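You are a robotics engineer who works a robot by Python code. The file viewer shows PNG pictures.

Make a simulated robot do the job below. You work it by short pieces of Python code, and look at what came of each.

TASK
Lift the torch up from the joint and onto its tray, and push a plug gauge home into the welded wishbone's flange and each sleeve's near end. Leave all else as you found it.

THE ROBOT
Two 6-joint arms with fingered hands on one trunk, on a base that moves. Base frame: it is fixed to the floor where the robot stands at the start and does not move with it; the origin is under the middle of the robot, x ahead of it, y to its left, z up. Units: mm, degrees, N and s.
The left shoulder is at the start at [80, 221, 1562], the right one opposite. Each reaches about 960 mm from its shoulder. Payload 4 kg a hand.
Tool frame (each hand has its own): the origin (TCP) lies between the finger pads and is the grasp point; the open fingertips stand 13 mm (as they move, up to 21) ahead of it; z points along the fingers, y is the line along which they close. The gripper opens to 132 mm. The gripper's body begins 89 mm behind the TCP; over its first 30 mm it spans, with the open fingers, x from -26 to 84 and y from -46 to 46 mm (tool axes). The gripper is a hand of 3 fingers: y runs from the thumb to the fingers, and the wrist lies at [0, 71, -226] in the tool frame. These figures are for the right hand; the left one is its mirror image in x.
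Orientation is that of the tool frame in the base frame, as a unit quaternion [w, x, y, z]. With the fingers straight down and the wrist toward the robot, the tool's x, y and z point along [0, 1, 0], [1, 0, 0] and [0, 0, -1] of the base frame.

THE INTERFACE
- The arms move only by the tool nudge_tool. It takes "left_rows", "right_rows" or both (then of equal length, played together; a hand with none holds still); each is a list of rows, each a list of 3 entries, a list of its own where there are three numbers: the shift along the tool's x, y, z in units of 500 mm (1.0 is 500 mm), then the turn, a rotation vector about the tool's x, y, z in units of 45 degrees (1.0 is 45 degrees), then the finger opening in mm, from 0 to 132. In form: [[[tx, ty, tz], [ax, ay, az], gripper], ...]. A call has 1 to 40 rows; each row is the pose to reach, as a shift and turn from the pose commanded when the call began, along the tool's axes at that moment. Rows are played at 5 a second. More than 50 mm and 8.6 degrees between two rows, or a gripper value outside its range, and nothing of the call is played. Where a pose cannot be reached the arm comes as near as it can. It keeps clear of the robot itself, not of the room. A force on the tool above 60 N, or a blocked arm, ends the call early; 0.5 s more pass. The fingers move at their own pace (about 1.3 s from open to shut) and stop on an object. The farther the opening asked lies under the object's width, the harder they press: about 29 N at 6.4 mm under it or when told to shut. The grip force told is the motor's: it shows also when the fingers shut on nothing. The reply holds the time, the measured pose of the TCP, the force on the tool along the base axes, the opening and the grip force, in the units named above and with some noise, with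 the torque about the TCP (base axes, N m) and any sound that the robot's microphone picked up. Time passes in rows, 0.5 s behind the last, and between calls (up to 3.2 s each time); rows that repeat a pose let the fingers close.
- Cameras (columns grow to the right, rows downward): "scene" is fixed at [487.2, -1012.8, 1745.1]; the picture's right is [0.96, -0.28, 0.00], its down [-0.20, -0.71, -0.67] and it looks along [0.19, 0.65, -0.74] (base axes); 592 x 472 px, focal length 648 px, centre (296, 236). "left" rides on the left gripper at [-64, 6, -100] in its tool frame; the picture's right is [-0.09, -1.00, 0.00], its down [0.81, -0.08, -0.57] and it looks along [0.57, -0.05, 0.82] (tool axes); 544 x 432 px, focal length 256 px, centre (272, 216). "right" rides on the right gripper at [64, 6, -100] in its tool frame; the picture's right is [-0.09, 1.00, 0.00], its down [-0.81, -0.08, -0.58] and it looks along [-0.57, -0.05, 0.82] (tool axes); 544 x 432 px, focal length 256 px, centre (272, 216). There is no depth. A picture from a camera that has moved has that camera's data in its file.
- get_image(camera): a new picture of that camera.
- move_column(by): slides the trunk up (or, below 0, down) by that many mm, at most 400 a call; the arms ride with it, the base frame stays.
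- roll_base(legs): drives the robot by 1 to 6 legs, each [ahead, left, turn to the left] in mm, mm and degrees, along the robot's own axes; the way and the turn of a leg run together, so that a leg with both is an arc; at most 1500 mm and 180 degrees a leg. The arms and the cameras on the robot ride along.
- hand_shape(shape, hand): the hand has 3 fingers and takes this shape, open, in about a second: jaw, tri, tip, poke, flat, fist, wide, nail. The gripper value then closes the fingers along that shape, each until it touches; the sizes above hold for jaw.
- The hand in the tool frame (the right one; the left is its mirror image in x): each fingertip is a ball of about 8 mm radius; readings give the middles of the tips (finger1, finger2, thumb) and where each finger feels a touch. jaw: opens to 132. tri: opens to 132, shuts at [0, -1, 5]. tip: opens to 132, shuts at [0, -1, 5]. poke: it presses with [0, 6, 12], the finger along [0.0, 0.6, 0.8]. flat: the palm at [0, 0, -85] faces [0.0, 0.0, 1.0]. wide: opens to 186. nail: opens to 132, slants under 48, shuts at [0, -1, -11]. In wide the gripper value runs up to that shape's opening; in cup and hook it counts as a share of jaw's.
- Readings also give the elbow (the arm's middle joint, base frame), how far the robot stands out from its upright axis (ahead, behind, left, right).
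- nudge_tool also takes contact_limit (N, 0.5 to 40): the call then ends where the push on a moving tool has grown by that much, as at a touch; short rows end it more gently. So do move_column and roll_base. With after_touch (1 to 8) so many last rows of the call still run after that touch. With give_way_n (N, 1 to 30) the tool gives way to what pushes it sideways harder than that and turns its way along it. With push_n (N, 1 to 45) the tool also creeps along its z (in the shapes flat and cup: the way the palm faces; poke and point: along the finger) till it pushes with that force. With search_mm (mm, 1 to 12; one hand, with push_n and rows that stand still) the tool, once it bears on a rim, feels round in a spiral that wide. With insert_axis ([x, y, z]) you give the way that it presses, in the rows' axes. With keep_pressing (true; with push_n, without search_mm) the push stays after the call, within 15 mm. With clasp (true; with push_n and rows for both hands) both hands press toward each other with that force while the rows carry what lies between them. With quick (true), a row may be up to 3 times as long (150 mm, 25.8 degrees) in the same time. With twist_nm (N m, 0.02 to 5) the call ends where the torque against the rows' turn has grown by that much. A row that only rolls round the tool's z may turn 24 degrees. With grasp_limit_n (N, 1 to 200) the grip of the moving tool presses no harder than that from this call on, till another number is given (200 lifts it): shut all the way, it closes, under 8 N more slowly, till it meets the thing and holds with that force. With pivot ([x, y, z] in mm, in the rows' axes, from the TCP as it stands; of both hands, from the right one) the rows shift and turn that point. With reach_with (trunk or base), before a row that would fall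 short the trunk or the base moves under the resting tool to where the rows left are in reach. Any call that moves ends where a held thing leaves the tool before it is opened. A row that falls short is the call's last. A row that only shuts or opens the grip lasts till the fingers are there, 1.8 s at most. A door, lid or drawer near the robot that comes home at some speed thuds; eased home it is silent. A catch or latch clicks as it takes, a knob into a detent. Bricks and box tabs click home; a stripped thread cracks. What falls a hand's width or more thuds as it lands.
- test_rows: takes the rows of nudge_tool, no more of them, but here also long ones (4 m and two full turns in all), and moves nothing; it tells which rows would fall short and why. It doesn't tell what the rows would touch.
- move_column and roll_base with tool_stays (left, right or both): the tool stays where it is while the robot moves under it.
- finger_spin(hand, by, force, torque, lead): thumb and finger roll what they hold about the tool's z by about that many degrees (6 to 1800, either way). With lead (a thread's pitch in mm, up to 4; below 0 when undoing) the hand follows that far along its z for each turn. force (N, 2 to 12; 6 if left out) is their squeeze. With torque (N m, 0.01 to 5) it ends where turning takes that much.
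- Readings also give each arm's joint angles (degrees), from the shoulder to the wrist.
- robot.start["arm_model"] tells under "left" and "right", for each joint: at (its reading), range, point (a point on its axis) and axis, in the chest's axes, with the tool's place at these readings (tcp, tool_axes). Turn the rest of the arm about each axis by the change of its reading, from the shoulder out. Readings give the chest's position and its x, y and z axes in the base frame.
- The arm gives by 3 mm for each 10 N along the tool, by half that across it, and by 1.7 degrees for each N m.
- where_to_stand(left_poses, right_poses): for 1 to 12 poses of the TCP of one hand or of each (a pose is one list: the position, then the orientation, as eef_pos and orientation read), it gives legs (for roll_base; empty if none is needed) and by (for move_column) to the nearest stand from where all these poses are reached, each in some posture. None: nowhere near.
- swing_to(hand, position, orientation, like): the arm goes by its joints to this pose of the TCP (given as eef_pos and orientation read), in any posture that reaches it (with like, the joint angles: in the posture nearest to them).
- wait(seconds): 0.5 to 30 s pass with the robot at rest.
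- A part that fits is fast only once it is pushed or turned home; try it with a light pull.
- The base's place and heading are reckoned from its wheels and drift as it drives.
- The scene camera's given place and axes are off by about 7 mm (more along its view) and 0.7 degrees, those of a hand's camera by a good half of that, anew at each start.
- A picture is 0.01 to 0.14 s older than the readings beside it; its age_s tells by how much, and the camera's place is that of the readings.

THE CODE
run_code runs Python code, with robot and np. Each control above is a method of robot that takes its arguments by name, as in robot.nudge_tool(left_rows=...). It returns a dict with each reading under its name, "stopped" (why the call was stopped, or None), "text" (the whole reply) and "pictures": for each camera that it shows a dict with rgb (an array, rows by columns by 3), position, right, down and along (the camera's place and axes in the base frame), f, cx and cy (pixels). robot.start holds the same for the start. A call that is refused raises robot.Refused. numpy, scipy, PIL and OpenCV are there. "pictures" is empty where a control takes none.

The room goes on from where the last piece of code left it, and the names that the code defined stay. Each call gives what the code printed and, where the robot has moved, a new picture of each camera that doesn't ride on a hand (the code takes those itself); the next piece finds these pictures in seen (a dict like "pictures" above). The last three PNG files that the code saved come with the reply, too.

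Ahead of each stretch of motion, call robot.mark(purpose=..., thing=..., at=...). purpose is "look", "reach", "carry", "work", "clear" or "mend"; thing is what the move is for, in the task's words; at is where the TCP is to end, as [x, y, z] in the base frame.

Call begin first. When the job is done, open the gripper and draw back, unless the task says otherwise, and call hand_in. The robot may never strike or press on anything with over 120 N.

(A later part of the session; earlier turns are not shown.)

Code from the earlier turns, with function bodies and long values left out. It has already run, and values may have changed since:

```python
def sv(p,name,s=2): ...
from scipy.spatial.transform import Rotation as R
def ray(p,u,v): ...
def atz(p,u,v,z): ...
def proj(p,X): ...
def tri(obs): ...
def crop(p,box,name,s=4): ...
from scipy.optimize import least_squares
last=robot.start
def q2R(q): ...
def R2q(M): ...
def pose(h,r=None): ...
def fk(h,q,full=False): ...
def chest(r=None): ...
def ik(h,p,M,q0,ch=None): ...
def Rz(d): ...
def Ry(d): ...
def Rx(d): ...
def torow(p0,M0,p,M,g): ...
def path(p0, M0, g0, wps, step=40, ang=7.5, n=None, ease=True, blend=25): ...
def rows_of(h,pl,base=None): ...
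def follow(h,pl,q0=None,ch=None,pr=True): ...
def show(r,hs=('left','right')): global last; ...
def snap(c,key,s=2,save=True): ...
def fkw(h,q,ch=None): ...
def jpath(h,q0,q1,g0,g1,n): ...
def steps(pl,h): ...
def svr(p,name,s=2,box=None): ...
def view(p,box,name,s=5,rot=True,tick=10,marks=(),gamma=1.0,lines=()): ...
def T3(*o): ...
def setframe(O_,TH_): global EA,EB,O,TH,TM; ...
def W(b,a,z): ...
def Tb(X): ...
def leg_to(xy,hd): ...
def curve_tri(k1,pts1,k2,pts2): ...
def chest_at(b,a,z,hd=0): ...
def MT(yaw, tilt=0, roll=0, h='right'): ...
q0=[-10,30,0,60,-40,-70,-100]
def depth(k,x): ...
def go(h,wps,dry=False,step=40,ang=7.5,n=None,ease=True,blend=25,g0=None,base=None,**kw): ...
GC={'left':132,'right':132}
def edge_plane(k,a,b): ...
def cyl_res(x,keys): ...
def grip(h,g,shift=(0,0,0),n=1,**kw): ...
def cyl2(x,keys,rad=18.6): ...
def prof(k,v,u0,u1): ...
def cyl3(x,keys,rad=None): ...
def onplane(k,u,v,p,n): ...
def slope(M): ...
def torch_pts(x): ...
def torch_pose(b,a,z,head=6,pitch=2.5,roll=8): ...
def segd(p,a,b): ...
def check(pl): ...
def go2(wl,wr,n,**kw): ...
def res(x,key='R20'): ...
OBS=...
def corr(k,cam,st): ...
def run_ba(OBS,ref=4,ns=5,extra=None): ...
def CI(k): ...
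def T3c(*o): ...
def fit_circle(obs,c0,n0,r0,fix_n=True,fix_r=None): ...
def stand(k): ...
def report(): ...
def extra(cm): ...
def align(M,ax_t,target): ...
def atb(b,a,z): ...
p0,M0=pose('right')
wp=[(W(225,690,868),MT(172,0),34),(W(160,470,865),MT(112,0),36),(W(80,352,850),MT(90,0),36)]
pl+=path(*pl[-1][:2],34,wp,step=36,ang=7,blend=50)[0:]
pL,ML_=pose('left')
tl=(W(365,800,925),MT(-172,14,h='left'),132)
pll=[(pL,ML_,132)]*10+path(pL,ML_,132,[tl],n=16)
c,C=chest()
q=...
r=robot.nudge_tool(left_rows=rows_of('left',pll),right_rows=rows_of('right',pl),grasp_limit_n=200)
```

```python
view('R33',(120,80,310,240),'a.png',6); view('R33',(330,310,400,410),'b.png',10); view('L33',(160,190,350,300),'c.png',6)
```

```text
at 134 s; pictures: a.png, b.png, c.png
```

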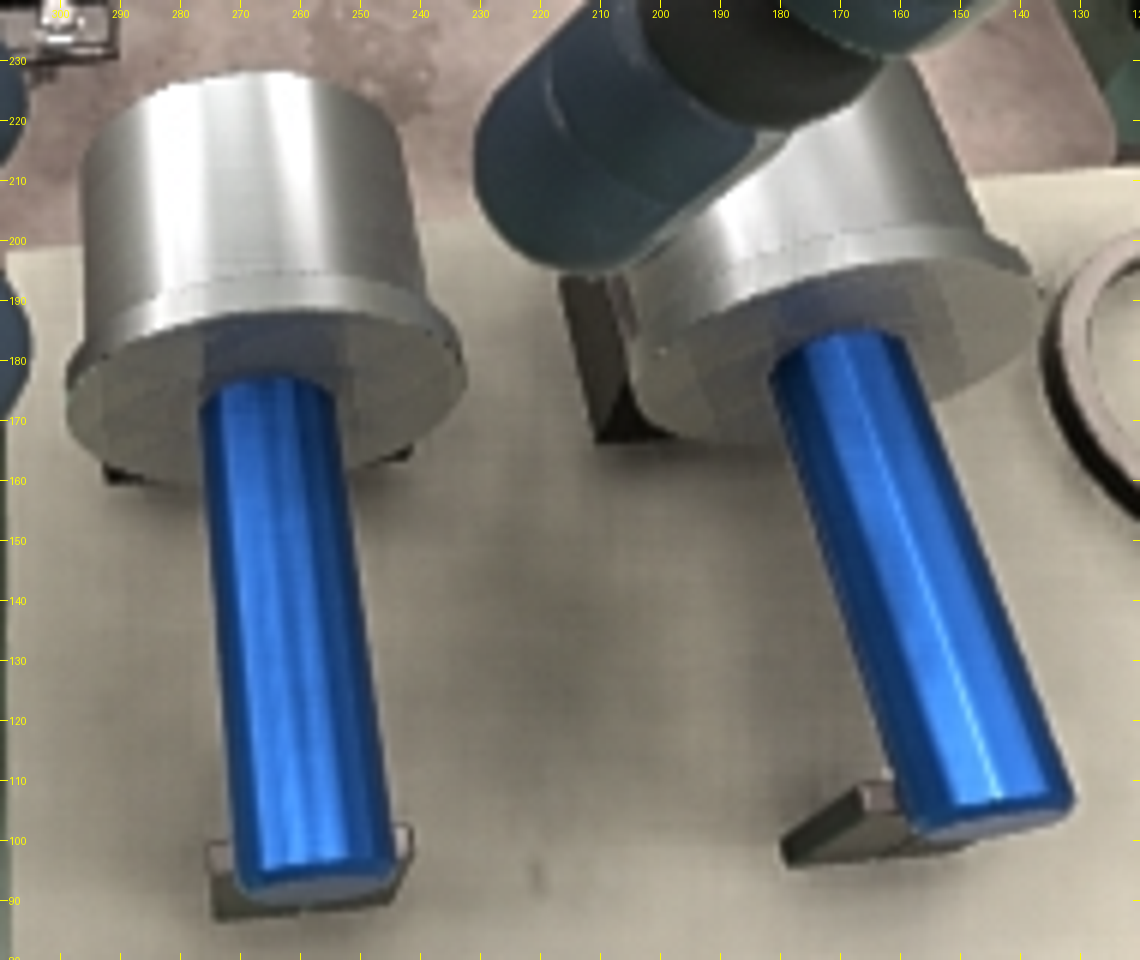

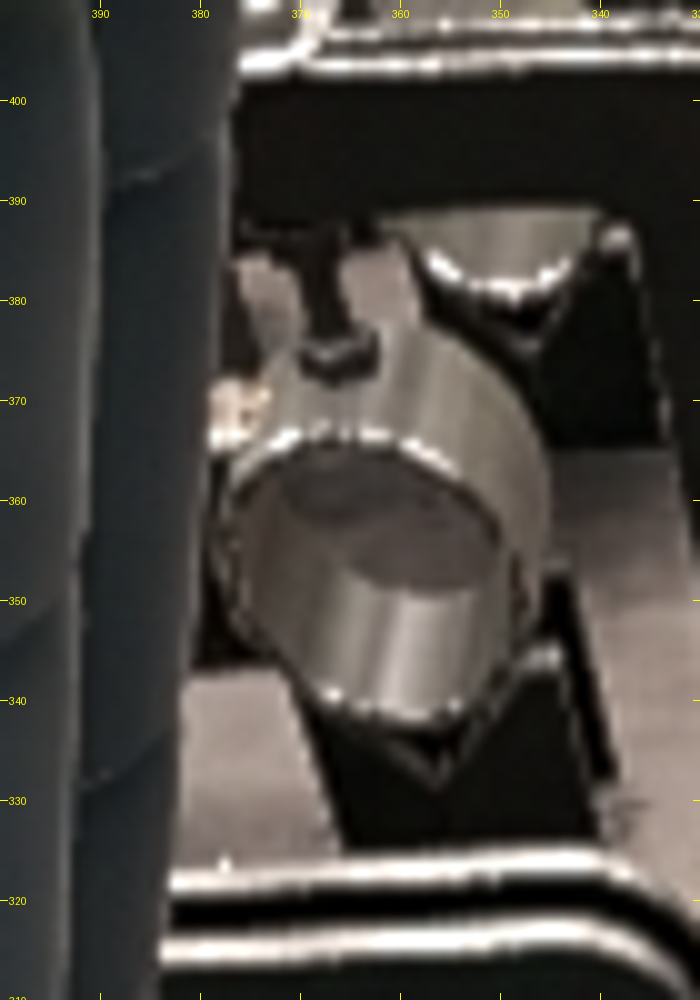

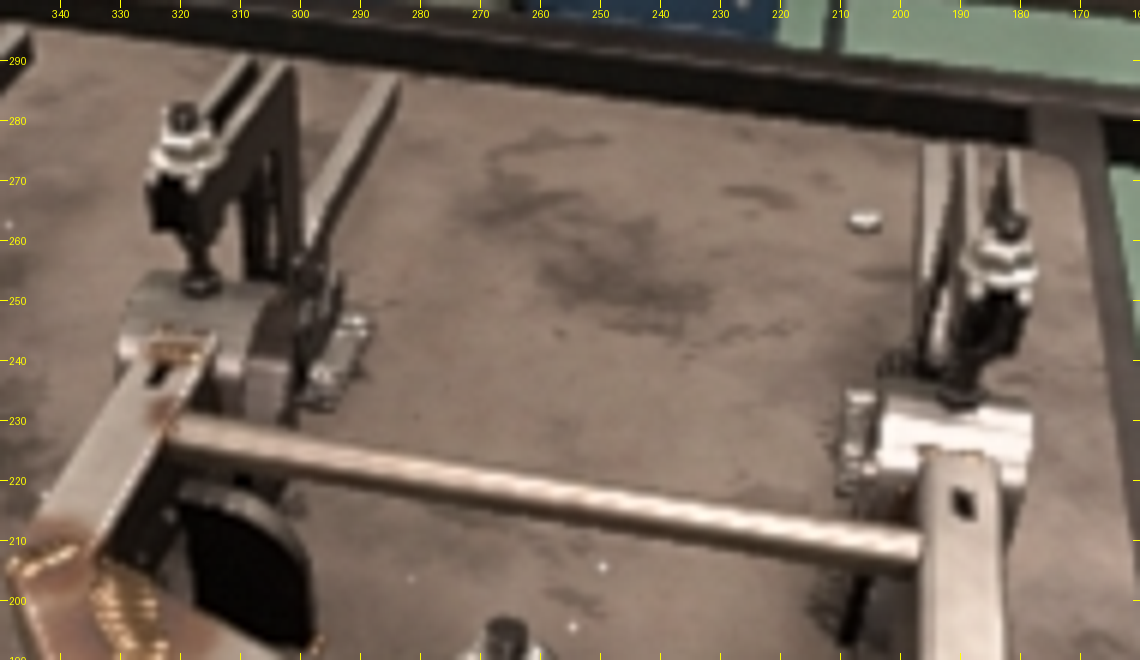

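```python
add=dict(bolt2=[('R33',286.7,19.5)],hole=[('R33',393.3,17.7)],pbolt=[('R33',204,259.3),('L33',206,263.3)],slotN=[('L33',189.3,216)],slotF=[('L33',323.7,237.5)],
 clN=[('L33',181.3,263)],clF=[('L33',319.5,281)],cl2scr=[('L33',266,194.5)],cl1scr=[('L33',221,68)],hexb=[('L33',442,86)],hexc=[('L33',156,8)],
 H2end=[('R33',257.7,92.3),('R26',484,113),('R25',441.5,131.5)],H1end=[('R33',144.5,103),('R26',378.5,122.7),('R25',359.5,138.5)])
for k,v in add.items(): OBS.setdefault(k,[]).extend(v)
OBS['cl2scr']=[o for o in OBS['cl2scr'] if o[0]!='L24']
cam,st,PT=run_ba(OBS,ref=5,ns=6,extra=extra); report()
print('H2 collar',fit_circle({'R33':[(298.8,172),(290,182.5),(266,188.3),(245,186),(232.3,177),(243,166),(290,163)],'R26':[(497.5,190),(485,197.5),(465,199.5)],'R25':[(454.5,190),(445,196.5)]},[98,349,765],[1,0,0],25.7,fix_r=25.7))
print('H1 collar',fit_circle({'R33':[(204.5,175),(190,188),(165,195.8),(148,196.7),(136.5,189.5),(145,177),(197,167.5)]},[98,269,765],[1,0,0],25.7,fix_r=25.7))
FS={'L18':[(299.8,120),(307,130.3),(318,125),(325,115),(326.8,106),(319,97.8),(305.5,107)],'L20':[(319.3,103),(325,109.7),(333,103),(341,91),(344.3,78),(340,67.5),(329,77)],'R33':[(377.3,357),(373,365),(365,366.8),(355,363),(348.5,352),(351.5,341.5),(359,338.3),(367,340.7),(375,348)]}
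print('far',fit_circle(FS,[505,483,700],[1,0,0],25))
print('far',fit_circle({k:FS[k] for k in ('L18','L20')},[505,483,700],[1,0,0],25,fix_r=25.5))
```

```text
{'L': [-0.34, -0.13, -0.11, 2.4, 2.17, -4.71], 'R': [0.09, 0.1, 0.07, 1.07, -1.24, -1.69], 'S': [-0.42, -0.04, 0.18, -4.31, -9.23, 3.4]}
[[ 6.7 11.2  0.1]
 [-2.4  1.2  0.4]
 [-4.7  3.7  0.2]
 [-0.8  2.5  0. ]
 [ 1.6  1.8  0.1]
 [ 0.  -0.   0. ]]
bolt1 [  6.5 170.7 730.3] []
bolt2 [  6.6 370.4 731.8] []
pbolt [299.5 225.5 646.9] []
hole [ 11.5 445.  723.1] []
corner [ -6.7   5.1 718. ] []
trayNL [229.9  87.2 732.2] [('R25', -2.6, 0.1)]
clampend [279.3 250.7 697.4] [('R2', 0.4, 1.3)]
clN [279.6 486.9 795.4] [('R1', 0.0, 1.5)]
clF [525.7 484.3 792.2] [('L17', -0.1, 1.8), ('R2', -0.9, 1.8), ('R4', 0.0, 1.4)]
cl1scr [321.3 799.5 787.2] [('L2', -0.6, 1.9)]
cl2scr [385.8 669.1 787.1] []
ear [357.9 836.6 688.6] []
rhole [ 533.7 1044.1  721.9] []
hexb [597.5 792.4 647.4] [('R11', -1.8, -0.0)]
spat [616.9 791.7 644.4] []
dotR [586.9 958.1 760.3] []
dot2 [572.2 898.5 707.7] []
rhole2 [ 534.7 1252.1  724.6] []
slotF [522.7 528.  726.3] [('L24', 1.3, -0.5)]
slotN [277.8 528.3 728.6] []
rodF [508.5 546.3 724.9] []
rodN [291.3 546.2 721.6] [('L17', -1.4, 0.3), ('S0', 1.7, 0.5)]
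slF [506.8 482.3 697.4] [('R2', 1.3, -0.9)]
Vtop [ 52.8 188.8 823.7] []
ear2 [267.8 840.1 690.4] []
Vcol2 [ 28.  207.8 763.5] []
gtop [291.4 853.5 887.9] []
hexc [226.9 792.3 649. ] []
H2end [ 44.3 347.6 764.4] []
H1end [ 43.9 272.7 765.8] []
H2 collar (array([100.7, 347.2, 765. ,  25.7,   0. ,   0. ,   0. ]), np.float64(1.09))
H1 collar (array([ 99.5, 273.3, 766.5,  25.7,   0. ,   0. ,   0. ]), np.float64(0.43))
far (array([502.5, 485.3, 703.7,  26.1,   0. ,   0. ,   0. ]), np.float64(1.66))
far (array([502.4, 485.9, 703.4,  25. ,   0. ,   0. ,   0. ]), np.float64(1.65))
at 134 s; pictures: none, as the robot has not moved
```

```python
Mh=MT(89.8,0)
Gh=W(76,347.4,765.5)
robot.mark(purpose="reach",thing="plug gauge",at=[float(x) for x in Gh])
r=go('right',[(Gh+[0,0,45],Mh,38),(Gh,Mh,38)],step=18,blend=10)
snap('right','R34',save=False); p0,M0=pose('right')
view(CI('R34'),(140,60,420,340),'a.png',4,marks=[W(100,347.3,765),W(44.3,347.6,764.4),p0])
```

```text
t 135.7 stopped: None | base [1011.8, 119.3, -49.6]
right pos [908.6, -337.9, 781.7] q [0.001, 0.427, 0.904, -0.002] F [-0.3, 1.0, 0.6] T [0.02, -0.03, 0.04] w 36.6 gf 0.0 J [22.4, -23.3, 0.0, 136.0, -37.0, -94.3, -120.2]
  >> right hand out of reach, approached as far as the arm can: row 6 (row 6: the arm would meet the robot's body; short by 10.0 mm and 0.0 degrees)
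  >> right joints allow a turn about the tool's z of: [30.0, 0.0]
  table pos [ 76.3 347.4 781.7]  aim [ 76.  347.4 765.5]
at 136 s; pictures: scene, a.png
```

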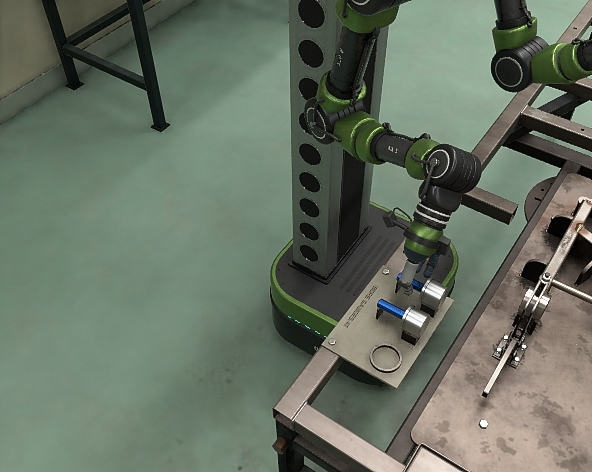

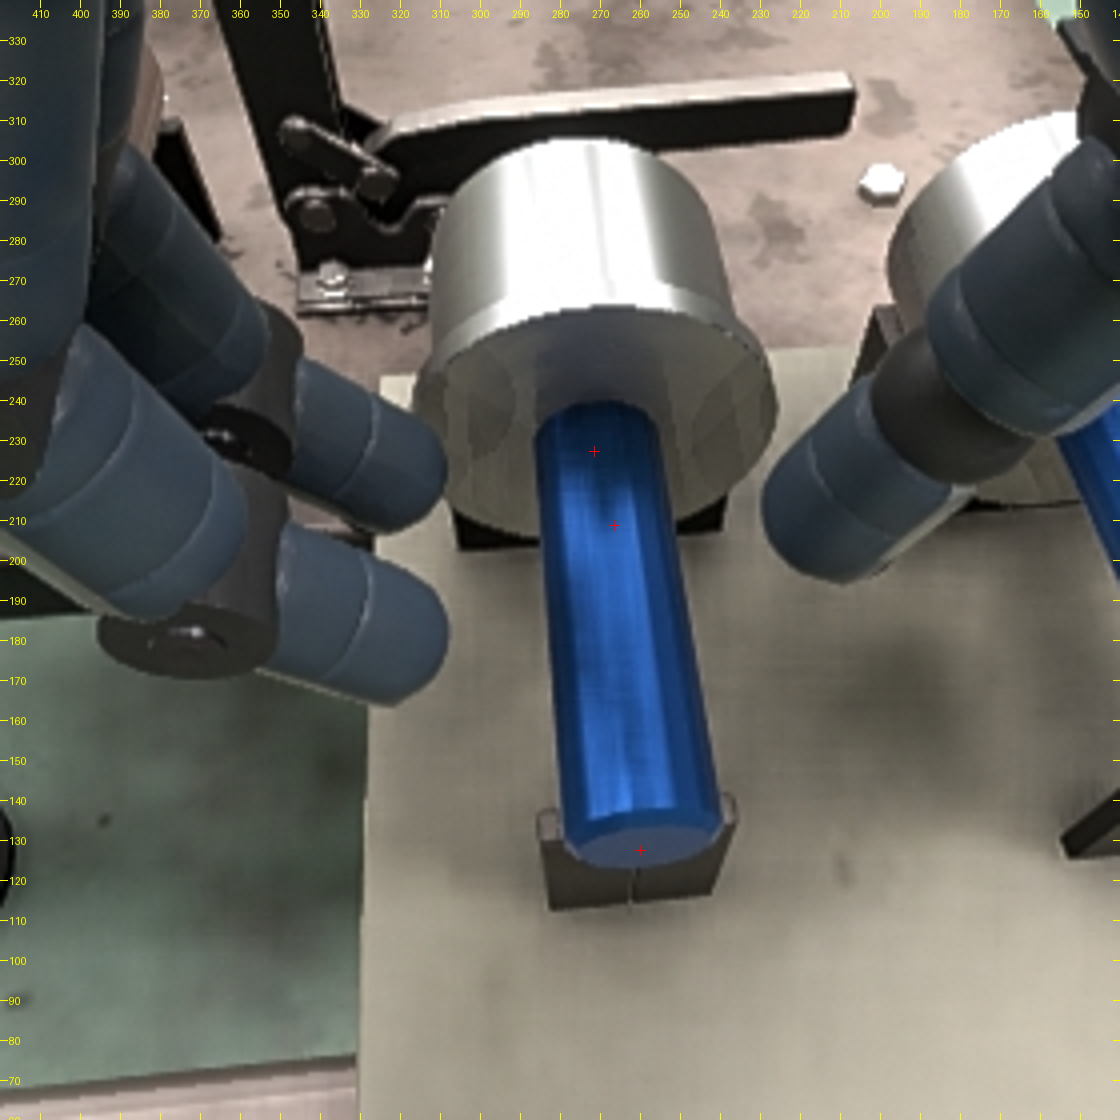

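```python
print(robot.test_rows(right_rows=[[[0,0,0],[0,0,0],38]])['text'])
p0,M0=pose('right'); print([p0+M0@np.array(t) for t in last['right_fingertips']])
for rl in (-8,-14,-20):
    M=Mh@Rx(rl); pl=path(p0,M0,38,[(Gh,M,38)],n=4)
    q,e=ik('right',Gh,M,last['right_joint angles']); c,C=chest(); print(rl,TM.T@M[:,2]*10,q,Tb(c+C@fk('right',q,True)[2][3]), 'far',*ik('right',W(478,485,704),M,q0))
    print(robot.test_rows(right_rows=rows_of('right',pl))['text'].split('\n')[0])
print(Tb(last['right_elbow']))
```

```text
every row is in reach
right fingertips at the last pose, as now bent (base frame): [[922.0, -311.0, 774.0], [937.0, -330.0, 775.0], [887.0, -355.0, 776.0]]
[array([ 921.6, -310.8,  775.3]), array([ 937.3, -330.2,  776.3]), array([ 887.3, -355.6,  777.6])]
-8 [ 0.   1.4 -9.9] [  29.9  -20.8    0.   132.9  -27.8  -94.8 -125.3] [-213.8  545.8  905. ] far [ -1.4  39.9   0.   44.8 -32.  -86.9 -85.1] 6.75111104284251e-13
every row is in reach
-14 [ 0.   2.4 -9.7] [  34.9  -18.5    0.   131.7  -21.6  -97.5 -129.5] [-197.2  545.   901.4] far [  1.   39.6   0.   45.8 -26.  -86.1 -87.8] 7.09860530474798e-13
every row is in reach
-20 [ 0.   3.4 -9.4] [  39.4  -16.1    0.   129.9  -15.9 -100.7 -133. ] [-181.1  540.6  898.2] far [  3.3  39.7   0.   45.7 -20.  -85.  -90.4] 3.1932931206094616e-12
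every row is in reach
[-234.2  539.5  910.9]
at 136 s; pictures: scene
```

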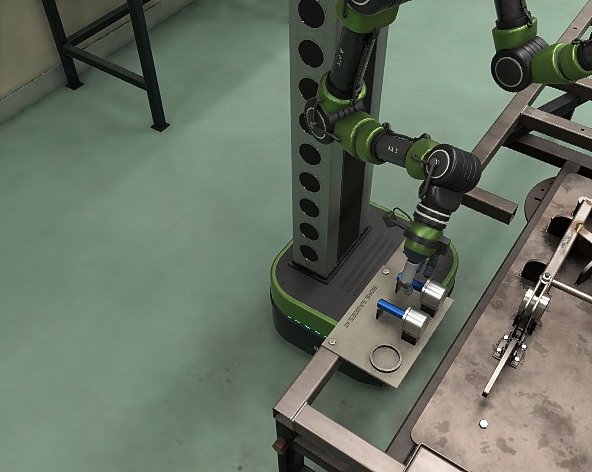

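```python
Mh=MT(89.8,0)@Rx(-12)
Gh=W(76.3,347,766.3)
r=go('right',[(Gh,Mh,32)],n=4)
p0,M0=pose('right'); print(M0.T@(W(76,347.4,764.8)-p0))
r=grip('right',0)
snap('right','R35',save=False); view(CI('R35'),(140,100,420,380),'a.png',4)
```

```text
t 136.9 stopped: None | base [1011.8, 119.3, -49.6]
right pos [908.4, -338.5, 765.8] q [0.047, 0.428, 0.898, 0.094] F [0.0, -0.8, 0.2] T [-0.02, 0.01, 0.03] w 32.0 gf 0.2 J [33.8, -19.8, 0.0, 132.6, -23.4, -96.1, -128.3]
  >> right joints allow a turn about the tool's z of: [30.0, -20.0]
  table pos [ 76.6 346.9 765.8]  aim [ 76.3 347.  766.3]
[0.6 0.3 1.1]
t 138.5 stopped: None | base [1011.8, 119.3, -49.6]
right pos [907.6, -338.5, 764.4] q [0.047, 0.428, 0.898, 0.094] F [0.3, -0.5, 0.2] T [0.03, 0.0, 0.0] w 8.2 gf 20.5 J [33.8, -19.8, 0.0, 132.6, -23.4, -96.1, -128.2]
  >> right joints allow a turn about the tool's z of: [30.0, -20.0]
[[12.4, 2.5, 0.9], [-12.1, 4.4, 1.0], [0.3, 1.3, -4.6]]
at 138 s; pictures: scene, a.png
```

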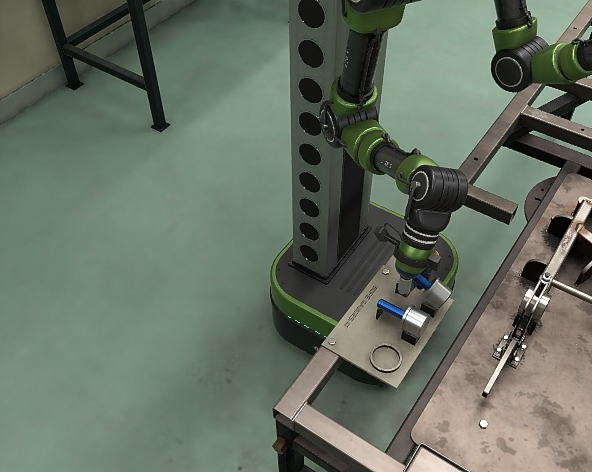

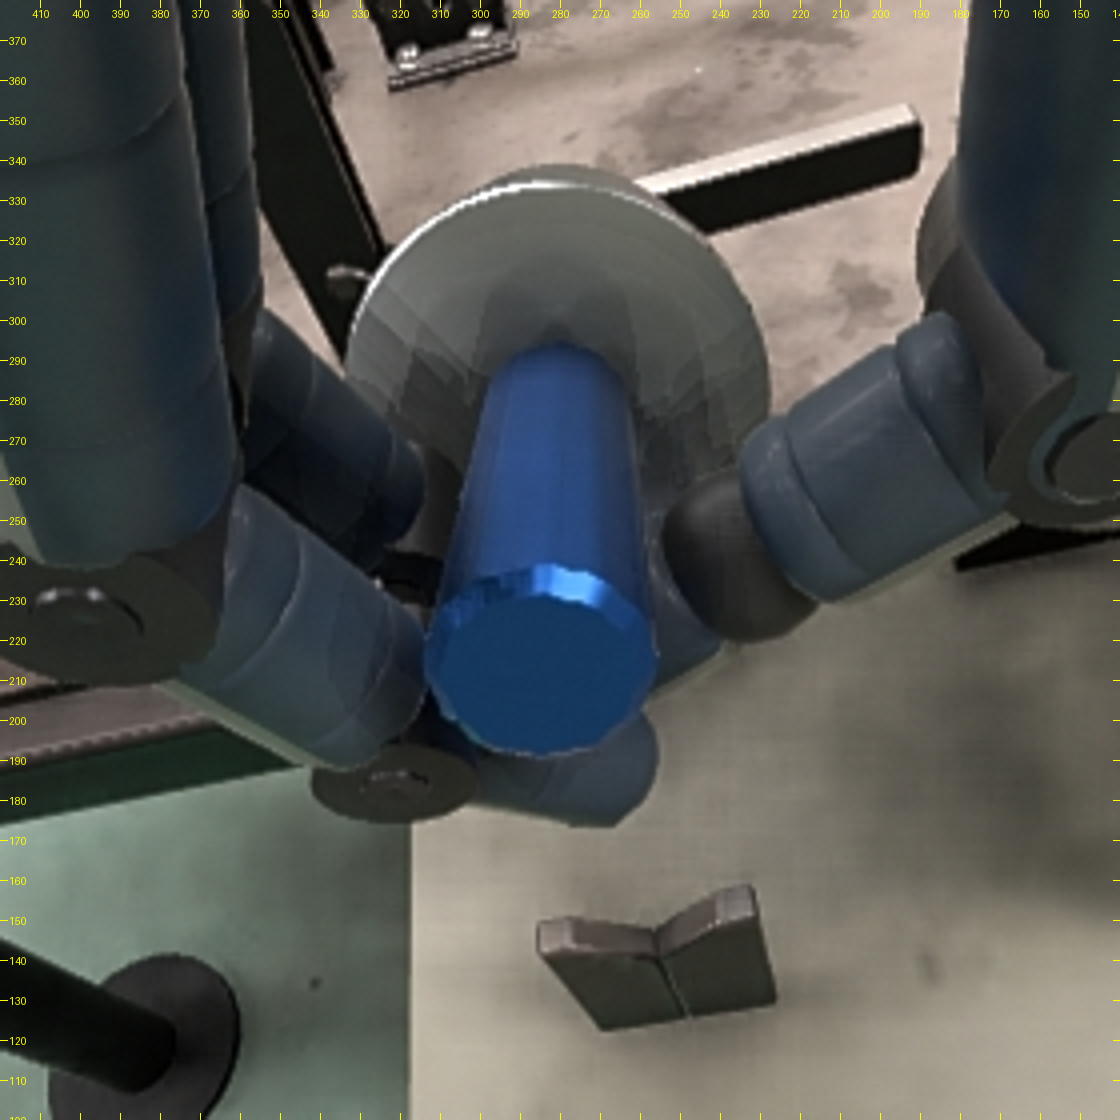

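```python
snap('scene','S35',save=False); view(CI('S35'),(380,250,470,340),'a.png',10,rot=False)
snap('right','R36',save=False); view(CI('R36'),(140,100,420,380),'b.png',4)
print(r['text'])
```

```text
t: 138.5
left_eef_pos: [1440.1, -273.1, 926.0]
left_orientation: [-0.111, -0.399, 0.909, -0.047]
left_force: [0.2, 0.4, 0.1]
left_mean force: [-0.24, 0.31, -0.08]
left_ft_torque: [0.0, 0.0, -0.01]
left_width: 131.7
left_grip_force: 0.0
left_shape: jaw
left_fingertips: [[-11.5, 73.6, 5.9], [12.6, 73.6, 5.2], [-0.4, -74.9, 4.0]]
left_joint angles: [-13.9, 19.9, 0.0, 115.3, -3.2, -93.3, -155.6]
left_elbow: [1303.1, 54.9, 927.4]
right_eef_pos: [907.6, -338.5, 764.4]
right_orientation: [0.047, 0.428, 0.898, 0.094]
right_force: [0.3, -0.5, 0.2]
right_mean force: [-0.23, -0.15, -0.02]
right_ft_torque: [0.03, 0.0, 0.0]
right_width: 8.2
right_grip_force: 20.5
right_shape: tri
right_fingertips: [[12.4, 2.5, 0.9], [-12.1, 4.4, 1.0], [0.3, 1.3, -4.6]]
right_joint angles: [33.8, -19.8, 0.0, 132.6, -23.4, -96.1, -128.2]
right_elbow: [886.2, 6.7, 904.1]
right joints allow a turn about the tool's z of: [30.0, -20.0]
trunk travel left (down, up): [-522.0, 318.0]
robot x, y, heading: [1011.8, 119.3, -49.6]
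stands out: [664.0, 290.0, 307.0, 450.0]
chest position: [1012.5, 115.9, 1268.7]
chest axes: [[0.6496, -0.7603, -0.0017], [0.7603, 0.6496, 0.0005], [0.0008, -0.0016, 1.0]]
at 138 s; pictures: a.png, b.png
```

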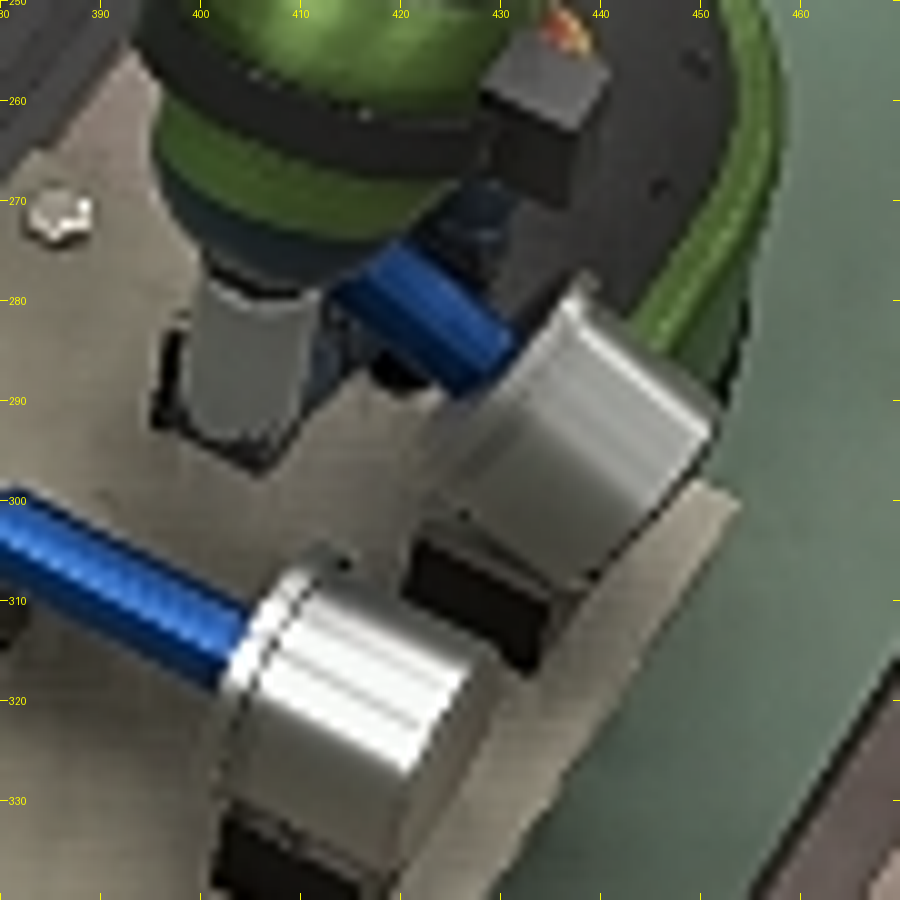

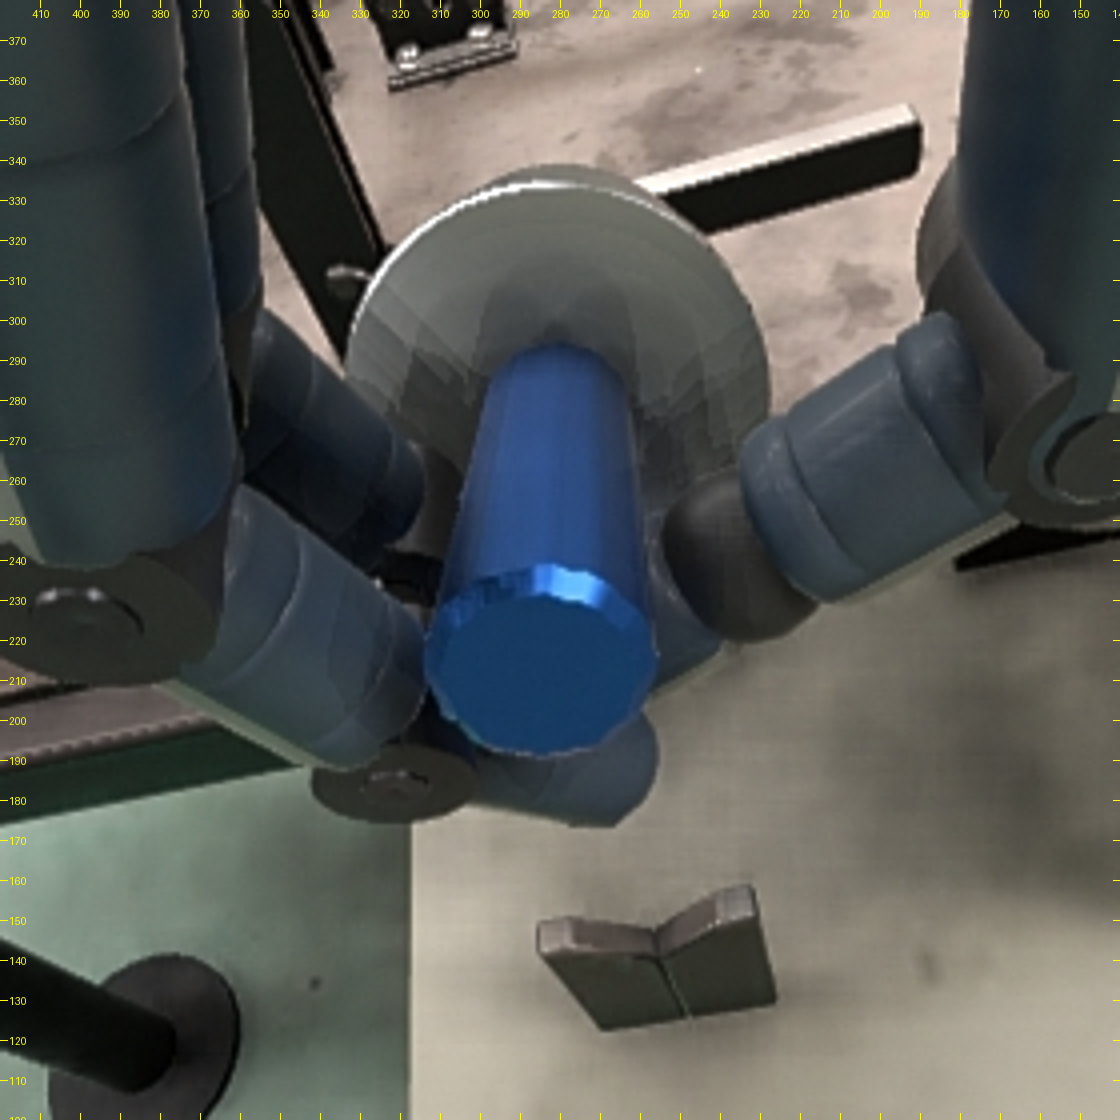

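```python
def circ_res(ci,c,n,r,pp):
    e1=np.cross(n,[.3,.5,.8]); e1/=np.linalg.norm(e1); e2=np.cross(n,e1); th=np.linspace(0,2*np.pi,720)
    Y=c+r*(np.outer(np.cos(th),e1)+np.outer(np.sin(th),e2))-ci['position']; z=Y@ci['along']; uv=np.c_[ci['cx']+ci['f']*(Y@ci['right'])/z,ci['cy']+ci['f']*(Y@ci['down'])/z]; out=[]
    for p in pp:
        d=np.linalg.norm(uv[:-1]-p,axis=1); i=d.argmin(); t=uv[i+1]-uv[i]; t/=np.linalg.norm(t); w=np.array(p)-uv[i]; out.append(t[0]*w[1]-t[1]*w[0])
    return out
def fit_gauge(obs,x0):
    # x: collar back-face centre (table), heading, pitch (nose down +)
    def f(x):
        c=W(*x[:3]); d=TM@Rz(x[3])@Ry(x[4])@[1,0,0]; out=[]
        for k,kind,pp in obs:
            ci=CI(k)
            if kind=='collar': out+=circ_res(ci,c,d,25.7,pp)
            elif kind=='end': out+=list(proj(ci,c-d*55.7)-pp)
            elif kind=='front': out+=circ_res(ci,c+d*FRONT,d,23.45,pp)
            elif kind in ('hs','ps'):
                for u,v in pp:
                    o,r_=ray(ci,u,v); n=np.cross(d,r_); n/=np.linalg.norm(n); out.append((abs((o-c)@n)-(8.2 if kind=='hs' else 23.45))*256/((c-o)@ci['along']))
        return out
    s=least_squares(f,x0,diff_step=1e-4); return np.round(s.x,2),np.round(s.fun,1)
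FRONT=37
print(fit_gauge([('R34','collar',[(317,236),(305,254),(270,263.3),(238,257),(225.7,240),(235,220),(300,209)]),('R34','end',(259.7,128.5)),('R34','hs',[(285.5,225),(280,145),(254,220),(240.5,145)])],[100,347,765,0,0]))
print(fit_gauge([('R36','collar',[(333.7,290),(320,319),(282,333.5),(250,327),(232,305),(227.7,283)]),('R36','end',(285,214.5)),('S35','ps',[(448,285.5),(428,305)])],[110,347,772,0,20]))
view(CI('S25'),(380,250,470,340),'a.png',10,rot=False,marks=[W(b,324,z) for b in (105,115,125,135) for z in (727,745)])
```

```text
(array([ 99.5, 347.4, 768.4,  -0.1,  -0.3]), array([ 0.7, -1.1,  0.6,  0.2,  0.5,  0.5, -0.2, -0.7,  0.3, -0.3,  0.5,
        0.6,  1.4]))
(array([105.2, 346. , 780.2,  -0.5,  22.7]), array([-0.2, -0.3,  1.6, -1.4, -0.4,  0.7, -0.1, -0. ,  0.6,  0.5]))
at 138 s; pictures: a.png
```

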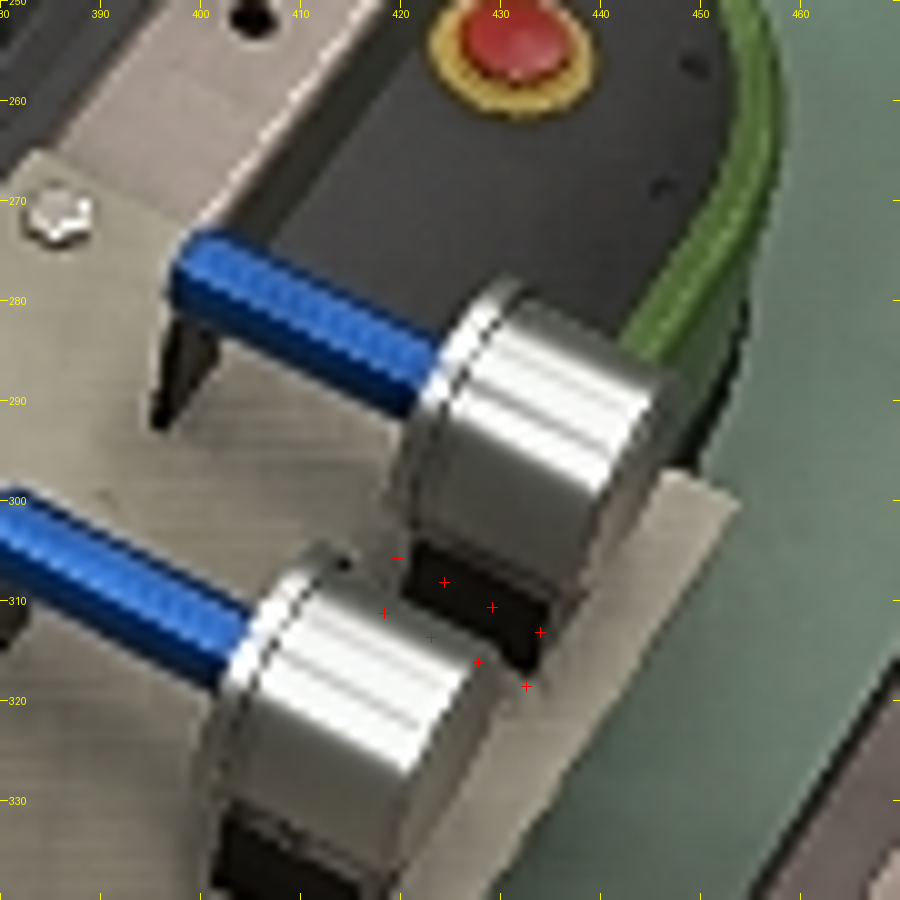

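```python
p0,M0=pose('right')
robot.mark(purpose="mend",thing="plug gauge",at=[float(x) for x in W(72,347,768.5)])
pl=[(p0+TM@np.array(d,float),M0,w) for d,w in [([-1,0,0],4),([-2,0,0],9),([-3,0,0],14),([-4,0,1],19),([-5,0,3],25),([-5,0,4],32)]]
r=robot.nudge_tool(right_rows=rows_of('right',pl)); GC['right']=32; show(r,('right',)); print(Tb(pose('right')[0]),last['right_fingertips'])
snap('right','R37',save=False); view(CI('R37'),(140,100,420,380),'a.png',4)
snap('scene','S37',save=False); view(CI('S37'),(380,250,470,340),'b.png',10,rot=False)
```

```text
t 140.3 stopped: None | base [1011.8, 119.3, -49.6]
right pos [905.0, -335.6, 768.6] q [0.048, 0.428, 0.898, 0.093] F [0.2, -0.3, 0.6] T [-0.04, 0.0, -0.02] w 33.1 gf 0.1 J [34.5, -20.2, 0.0, 133.6, -23.2, -96.3, -129.0]
  >> right joints allow a turn about the tool's z of: [30.0, -20.0]
[ 72.2 346.1 768.6] [[11.7, 24.3, 6.4], [-12.3, 23.4, 4.8], [-0.5, -25.6, 4.1]]
at 140 s; pictures: scene, a.png, b.png
```

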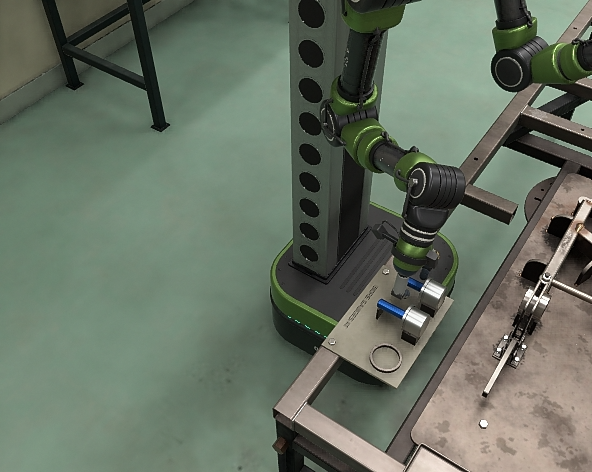

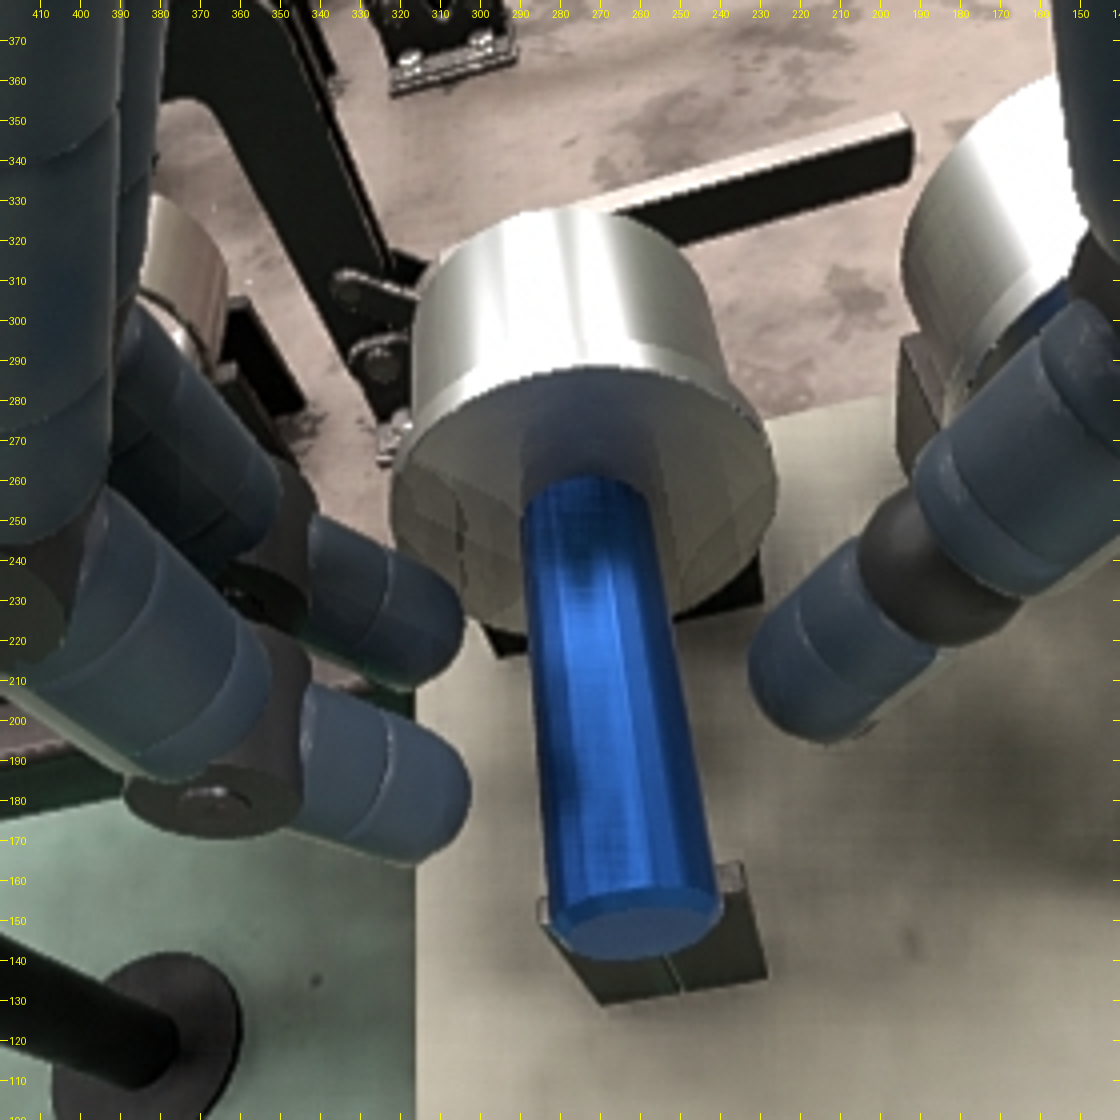

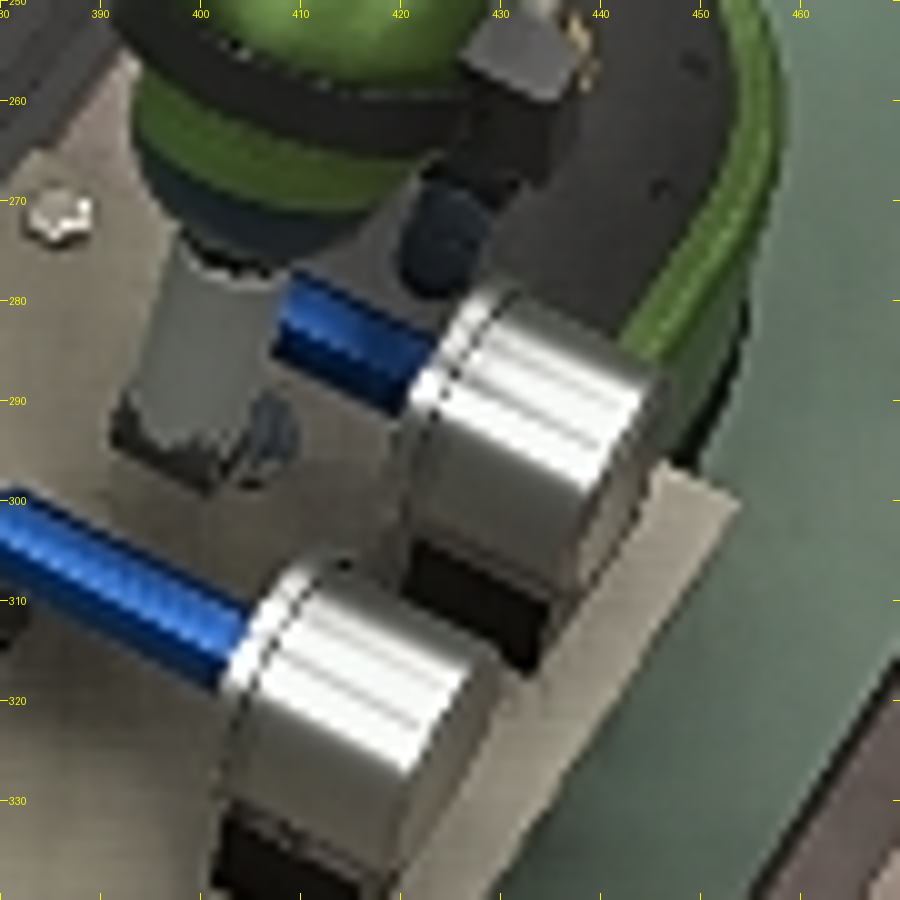

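```python
g37=[('R37','collar',[(322.3,252),(312,275),(295,285.5),(270,288.7),(245,283),(230,270),(225.7,258),(232,239),(310,230)]),('R37','end',(261,147.3)),('R37','hs',[(289.3,245),(283.5,160),(255.3,245),(241,165)])]
x,e=fit_gauge(g37,[99,347,766,0,0]); print(x,e)
p0,M0=pose('right'); d=TM@Rz(x[3])@Ry(x[4])@[1,0,0]; print('collar tool',M0.T@(W(*x[:3])-p0),'dir',M0.T@d*100)
# handle width vs. fingertip size as a depth cue
ci=CI('R37')
for t in last['right_fingertips']: print(proj(ci,p0+M0@np.array(t)), (p0+M0@np.array(t)-ci['position'])@ci['along'])
# V gauge's handle, as held (contact height known): width at a known depth
print(T3c(('R34',259.7,128.5),('R37',261,147.3),('R26',484,113),('R25',441.5,131.5),('R33',257.7,92.3)))
```

```text
[ 97.3 345.8 767.   -0.2   0.5] [ 0.8 -0.8 -1.1  0.4  1.   1.4  0.7 -0.3  1.   0.   0.5  0.5  0.8  1.6
  1.7]
collar tool [-25.   -0.4   1.7] dir [-100.     0.2    1.7]
[320.2 178.8] 116.86613105772551
[318.2 223.1] 129.27930622072097
[217.4 212.1] 124.50033466001997
(array([ 44. , 347.4, 764.8]), [array([-0.6, -1.7]), array([2.7, 3.3]), array([ 0.7, -0.9]), array([-0.9, -0.1]), array([-0.4,  0.1])])
at 140 s; pictures: none, as the robot has not moved
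```

```python
sh=[-1.5/500,0,-1.5/500]
r=robot.nudge_tool(right_rows=[[sh,[0,0,0],24],[sh,[0,0,0],0]],grasp_limit_n=7); GC['right']=0; show(r,('right',)); print(last['right_fingertips'],Tb(pose('right')[0]))
snap('right','R38',save=False); view(CI('R38'),(140,100,420,380),'a.png',4)
```

```text
t 141.9 stopped: None | base [1011.8, 119.3, -49.6]
right pos [905.0, -337.0, 770.8] q [0.047, 0.428, 0.898, 0.094] F [-0.7, -0.9, 0.6] T [-0.02, -0.01, -0.01] w 13.7 gf 6.5 J [34.3, -19.9, 0.0, 133.8, -23.3, -97.0, -129.1]
  >> right_touch: [[11.0, 7.6, 5.9], [-12.7, 8.1, 5.4], [0.2, -8.9, 4.2]]
  >> right joints allow a turn about the tool's z of: [20.0, -20.0]
[[12.3, 13.9, 5.3], [-12.4, 14.0, 4.8], [0.1, -15.7, 3.9]] [ 73.3 345.2 770.8]
at 142 s; pictures: scene, a.png
```

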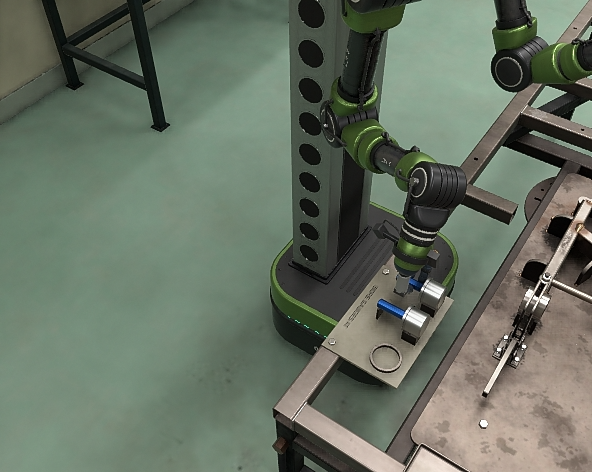

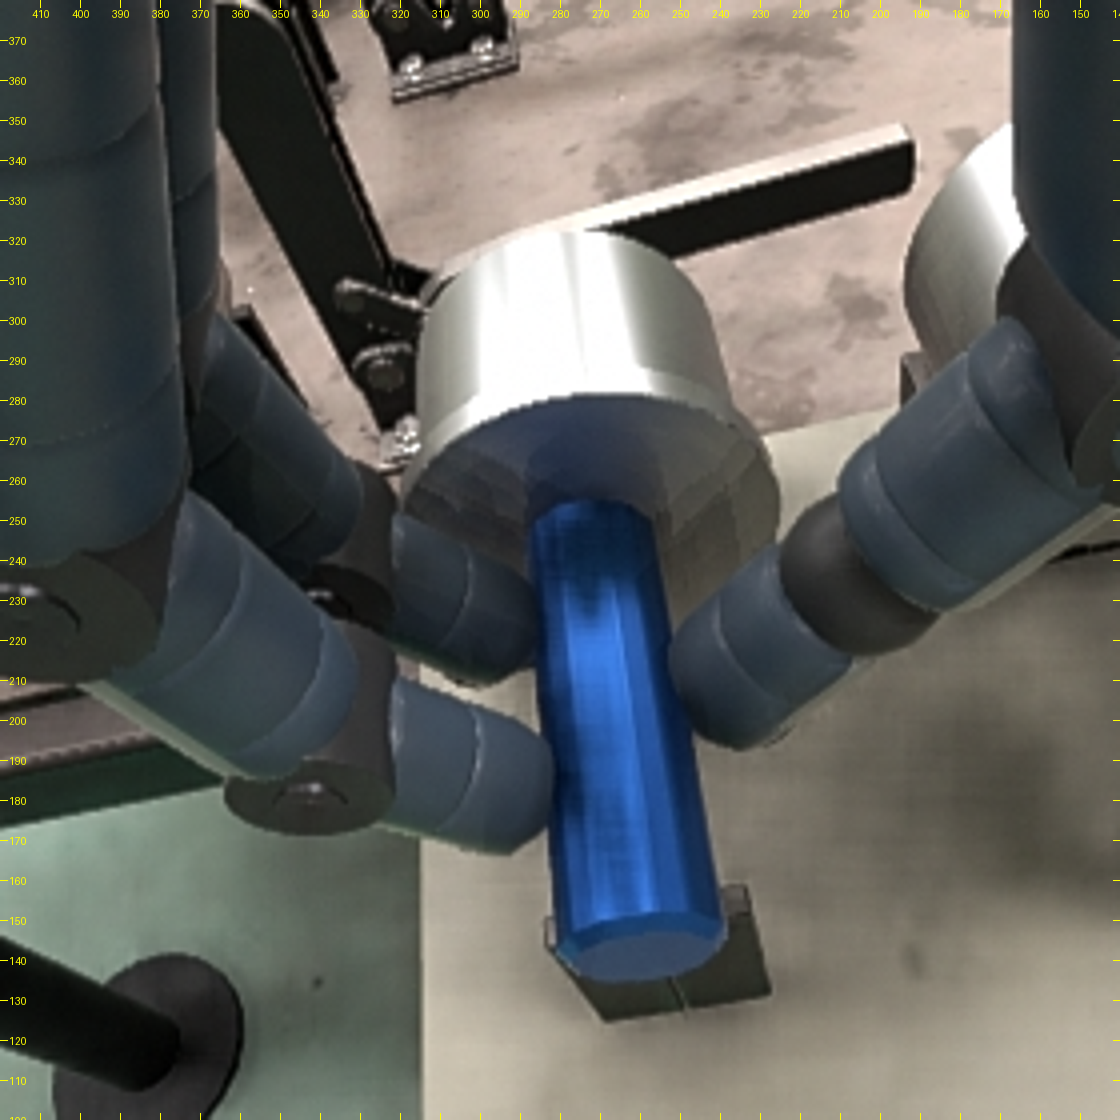

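```python
p0,M0=pose('right')
piv=p0+M0@[0,0,5]
M1=R.from_rotvec(EA*np.radians(4)).as_matrix()@M0
print(TM.T@M1[:,2]*100)
p1=piv-M1@[0,0,5]+M0@[-.5,0,2.0]
print([Tb(p1+M1@np.array(t)) for t in ([12,14,5],[-12,14,5],[0,-15.5,3.9])])
```

```text
[ -6.3  20.9 -97.6]
[array([ 62.2, 360.5, 767.7]), array([ 86.1, 360.2, 766.1]), array([ 73.6, 331.3, 761.8])]
at 142 s; pictures: none, as the robot has not moved
```

```python
pl=[(p0,M0,19),(p1,M1,19),(p1,M1,19),(p1,M1,0)]
r=robot.nudge_tool(right_rows=rows_of('right',pl),grasp_limit_n=7); show(r,('right',)); print(last['right_fingertips'],Tb(pose('right')[0]))
```

```text
t 144.4 stopped: None | base [1011.8, 119.3, -49.6]
right pos [905.7, -336.0, 769.3] q [0.015, 0.43, 0.896, 0.107] F [-0.7, -0.5, -1.3] T [-0.03, -0.01, 0.04] w 11.7 gf 7.1 J [32.1, -17.6, 0.0, 131.6, -26.2, -100.5, -129.5]
  >> right_touch: [[11.4, 7.6, 5.1], [-11.6, 8.8, 4.2], [-0.1, -9.0, 4.5]]
  >> right joints allow a turn about the tool's z of: [20.0, -40.0]
[[11.0, 14.2, 7.0], [-11.0, 14.9, 5.8], [0.1, -15.7, 3.9]] [ 73.  346.4 769.3]
at 144 s; pictures: scene
```

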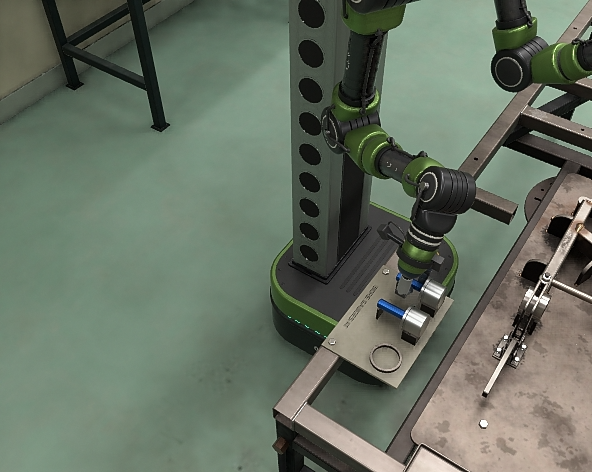

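```python
p0,M0=pose('right')
robot.mark(purpose="carry",thing="plug gauge",at=[float(x) for x in W(432,485,707)])
pl=[(p0,M0,0),(p0,M0,0),(p0+[0,0,2],M0,0),(p0+[0,0,5],M0,0),(p0+[0,0,9],M0,0),(p0+[0,0,13],M0,0)]
r=robot.nudge_tool(right_rows=rows_of('right',pl),grasp_limit_n=200); show(r,('right',)); print(last['right_fingertips'],Tb(pose('right')[0]),TM.T@np.array(last['right_ft_torque'])*100)
snap('right','R39',save=False); view(CI('R39'),(140,100,420,380),'a.png',4)
snap('scene','S39',save=False); view(CI('S39'),(380,250,470,340),'b.png',10,rot=False)
```

```text
t 146.2 stopped: None | base [1011.8, 119.3, -49.6]
right pos [906.8, -337.6, 780.9] q [0.013, 0.433, 0.895, 0.109] F [-1.5, -1.0, -4.2] T [0.03, 0.09, -0.07] w 12.2 gf 29.7 J [31.8, -16.8, 0.0, 133.2, -26.7, -103.1, -130.4]
  >> right_touch: [[10.9, 8.5, 3.9], [-11.6, 9.4, 6.3], [0.7, -9.0, 5.0]]
  >> right joints allow a turn about the tool's z of: [20.0, -40.0]
[[12.5, 14.1, 4.9], [-11.9, 14.3, 4.4], [0.3, -15.2, 2.7]] [ 74.9 346.2 780.9] [-5.  8. -7.]
at 146 s; pictures: scene, a.png, b.png
```

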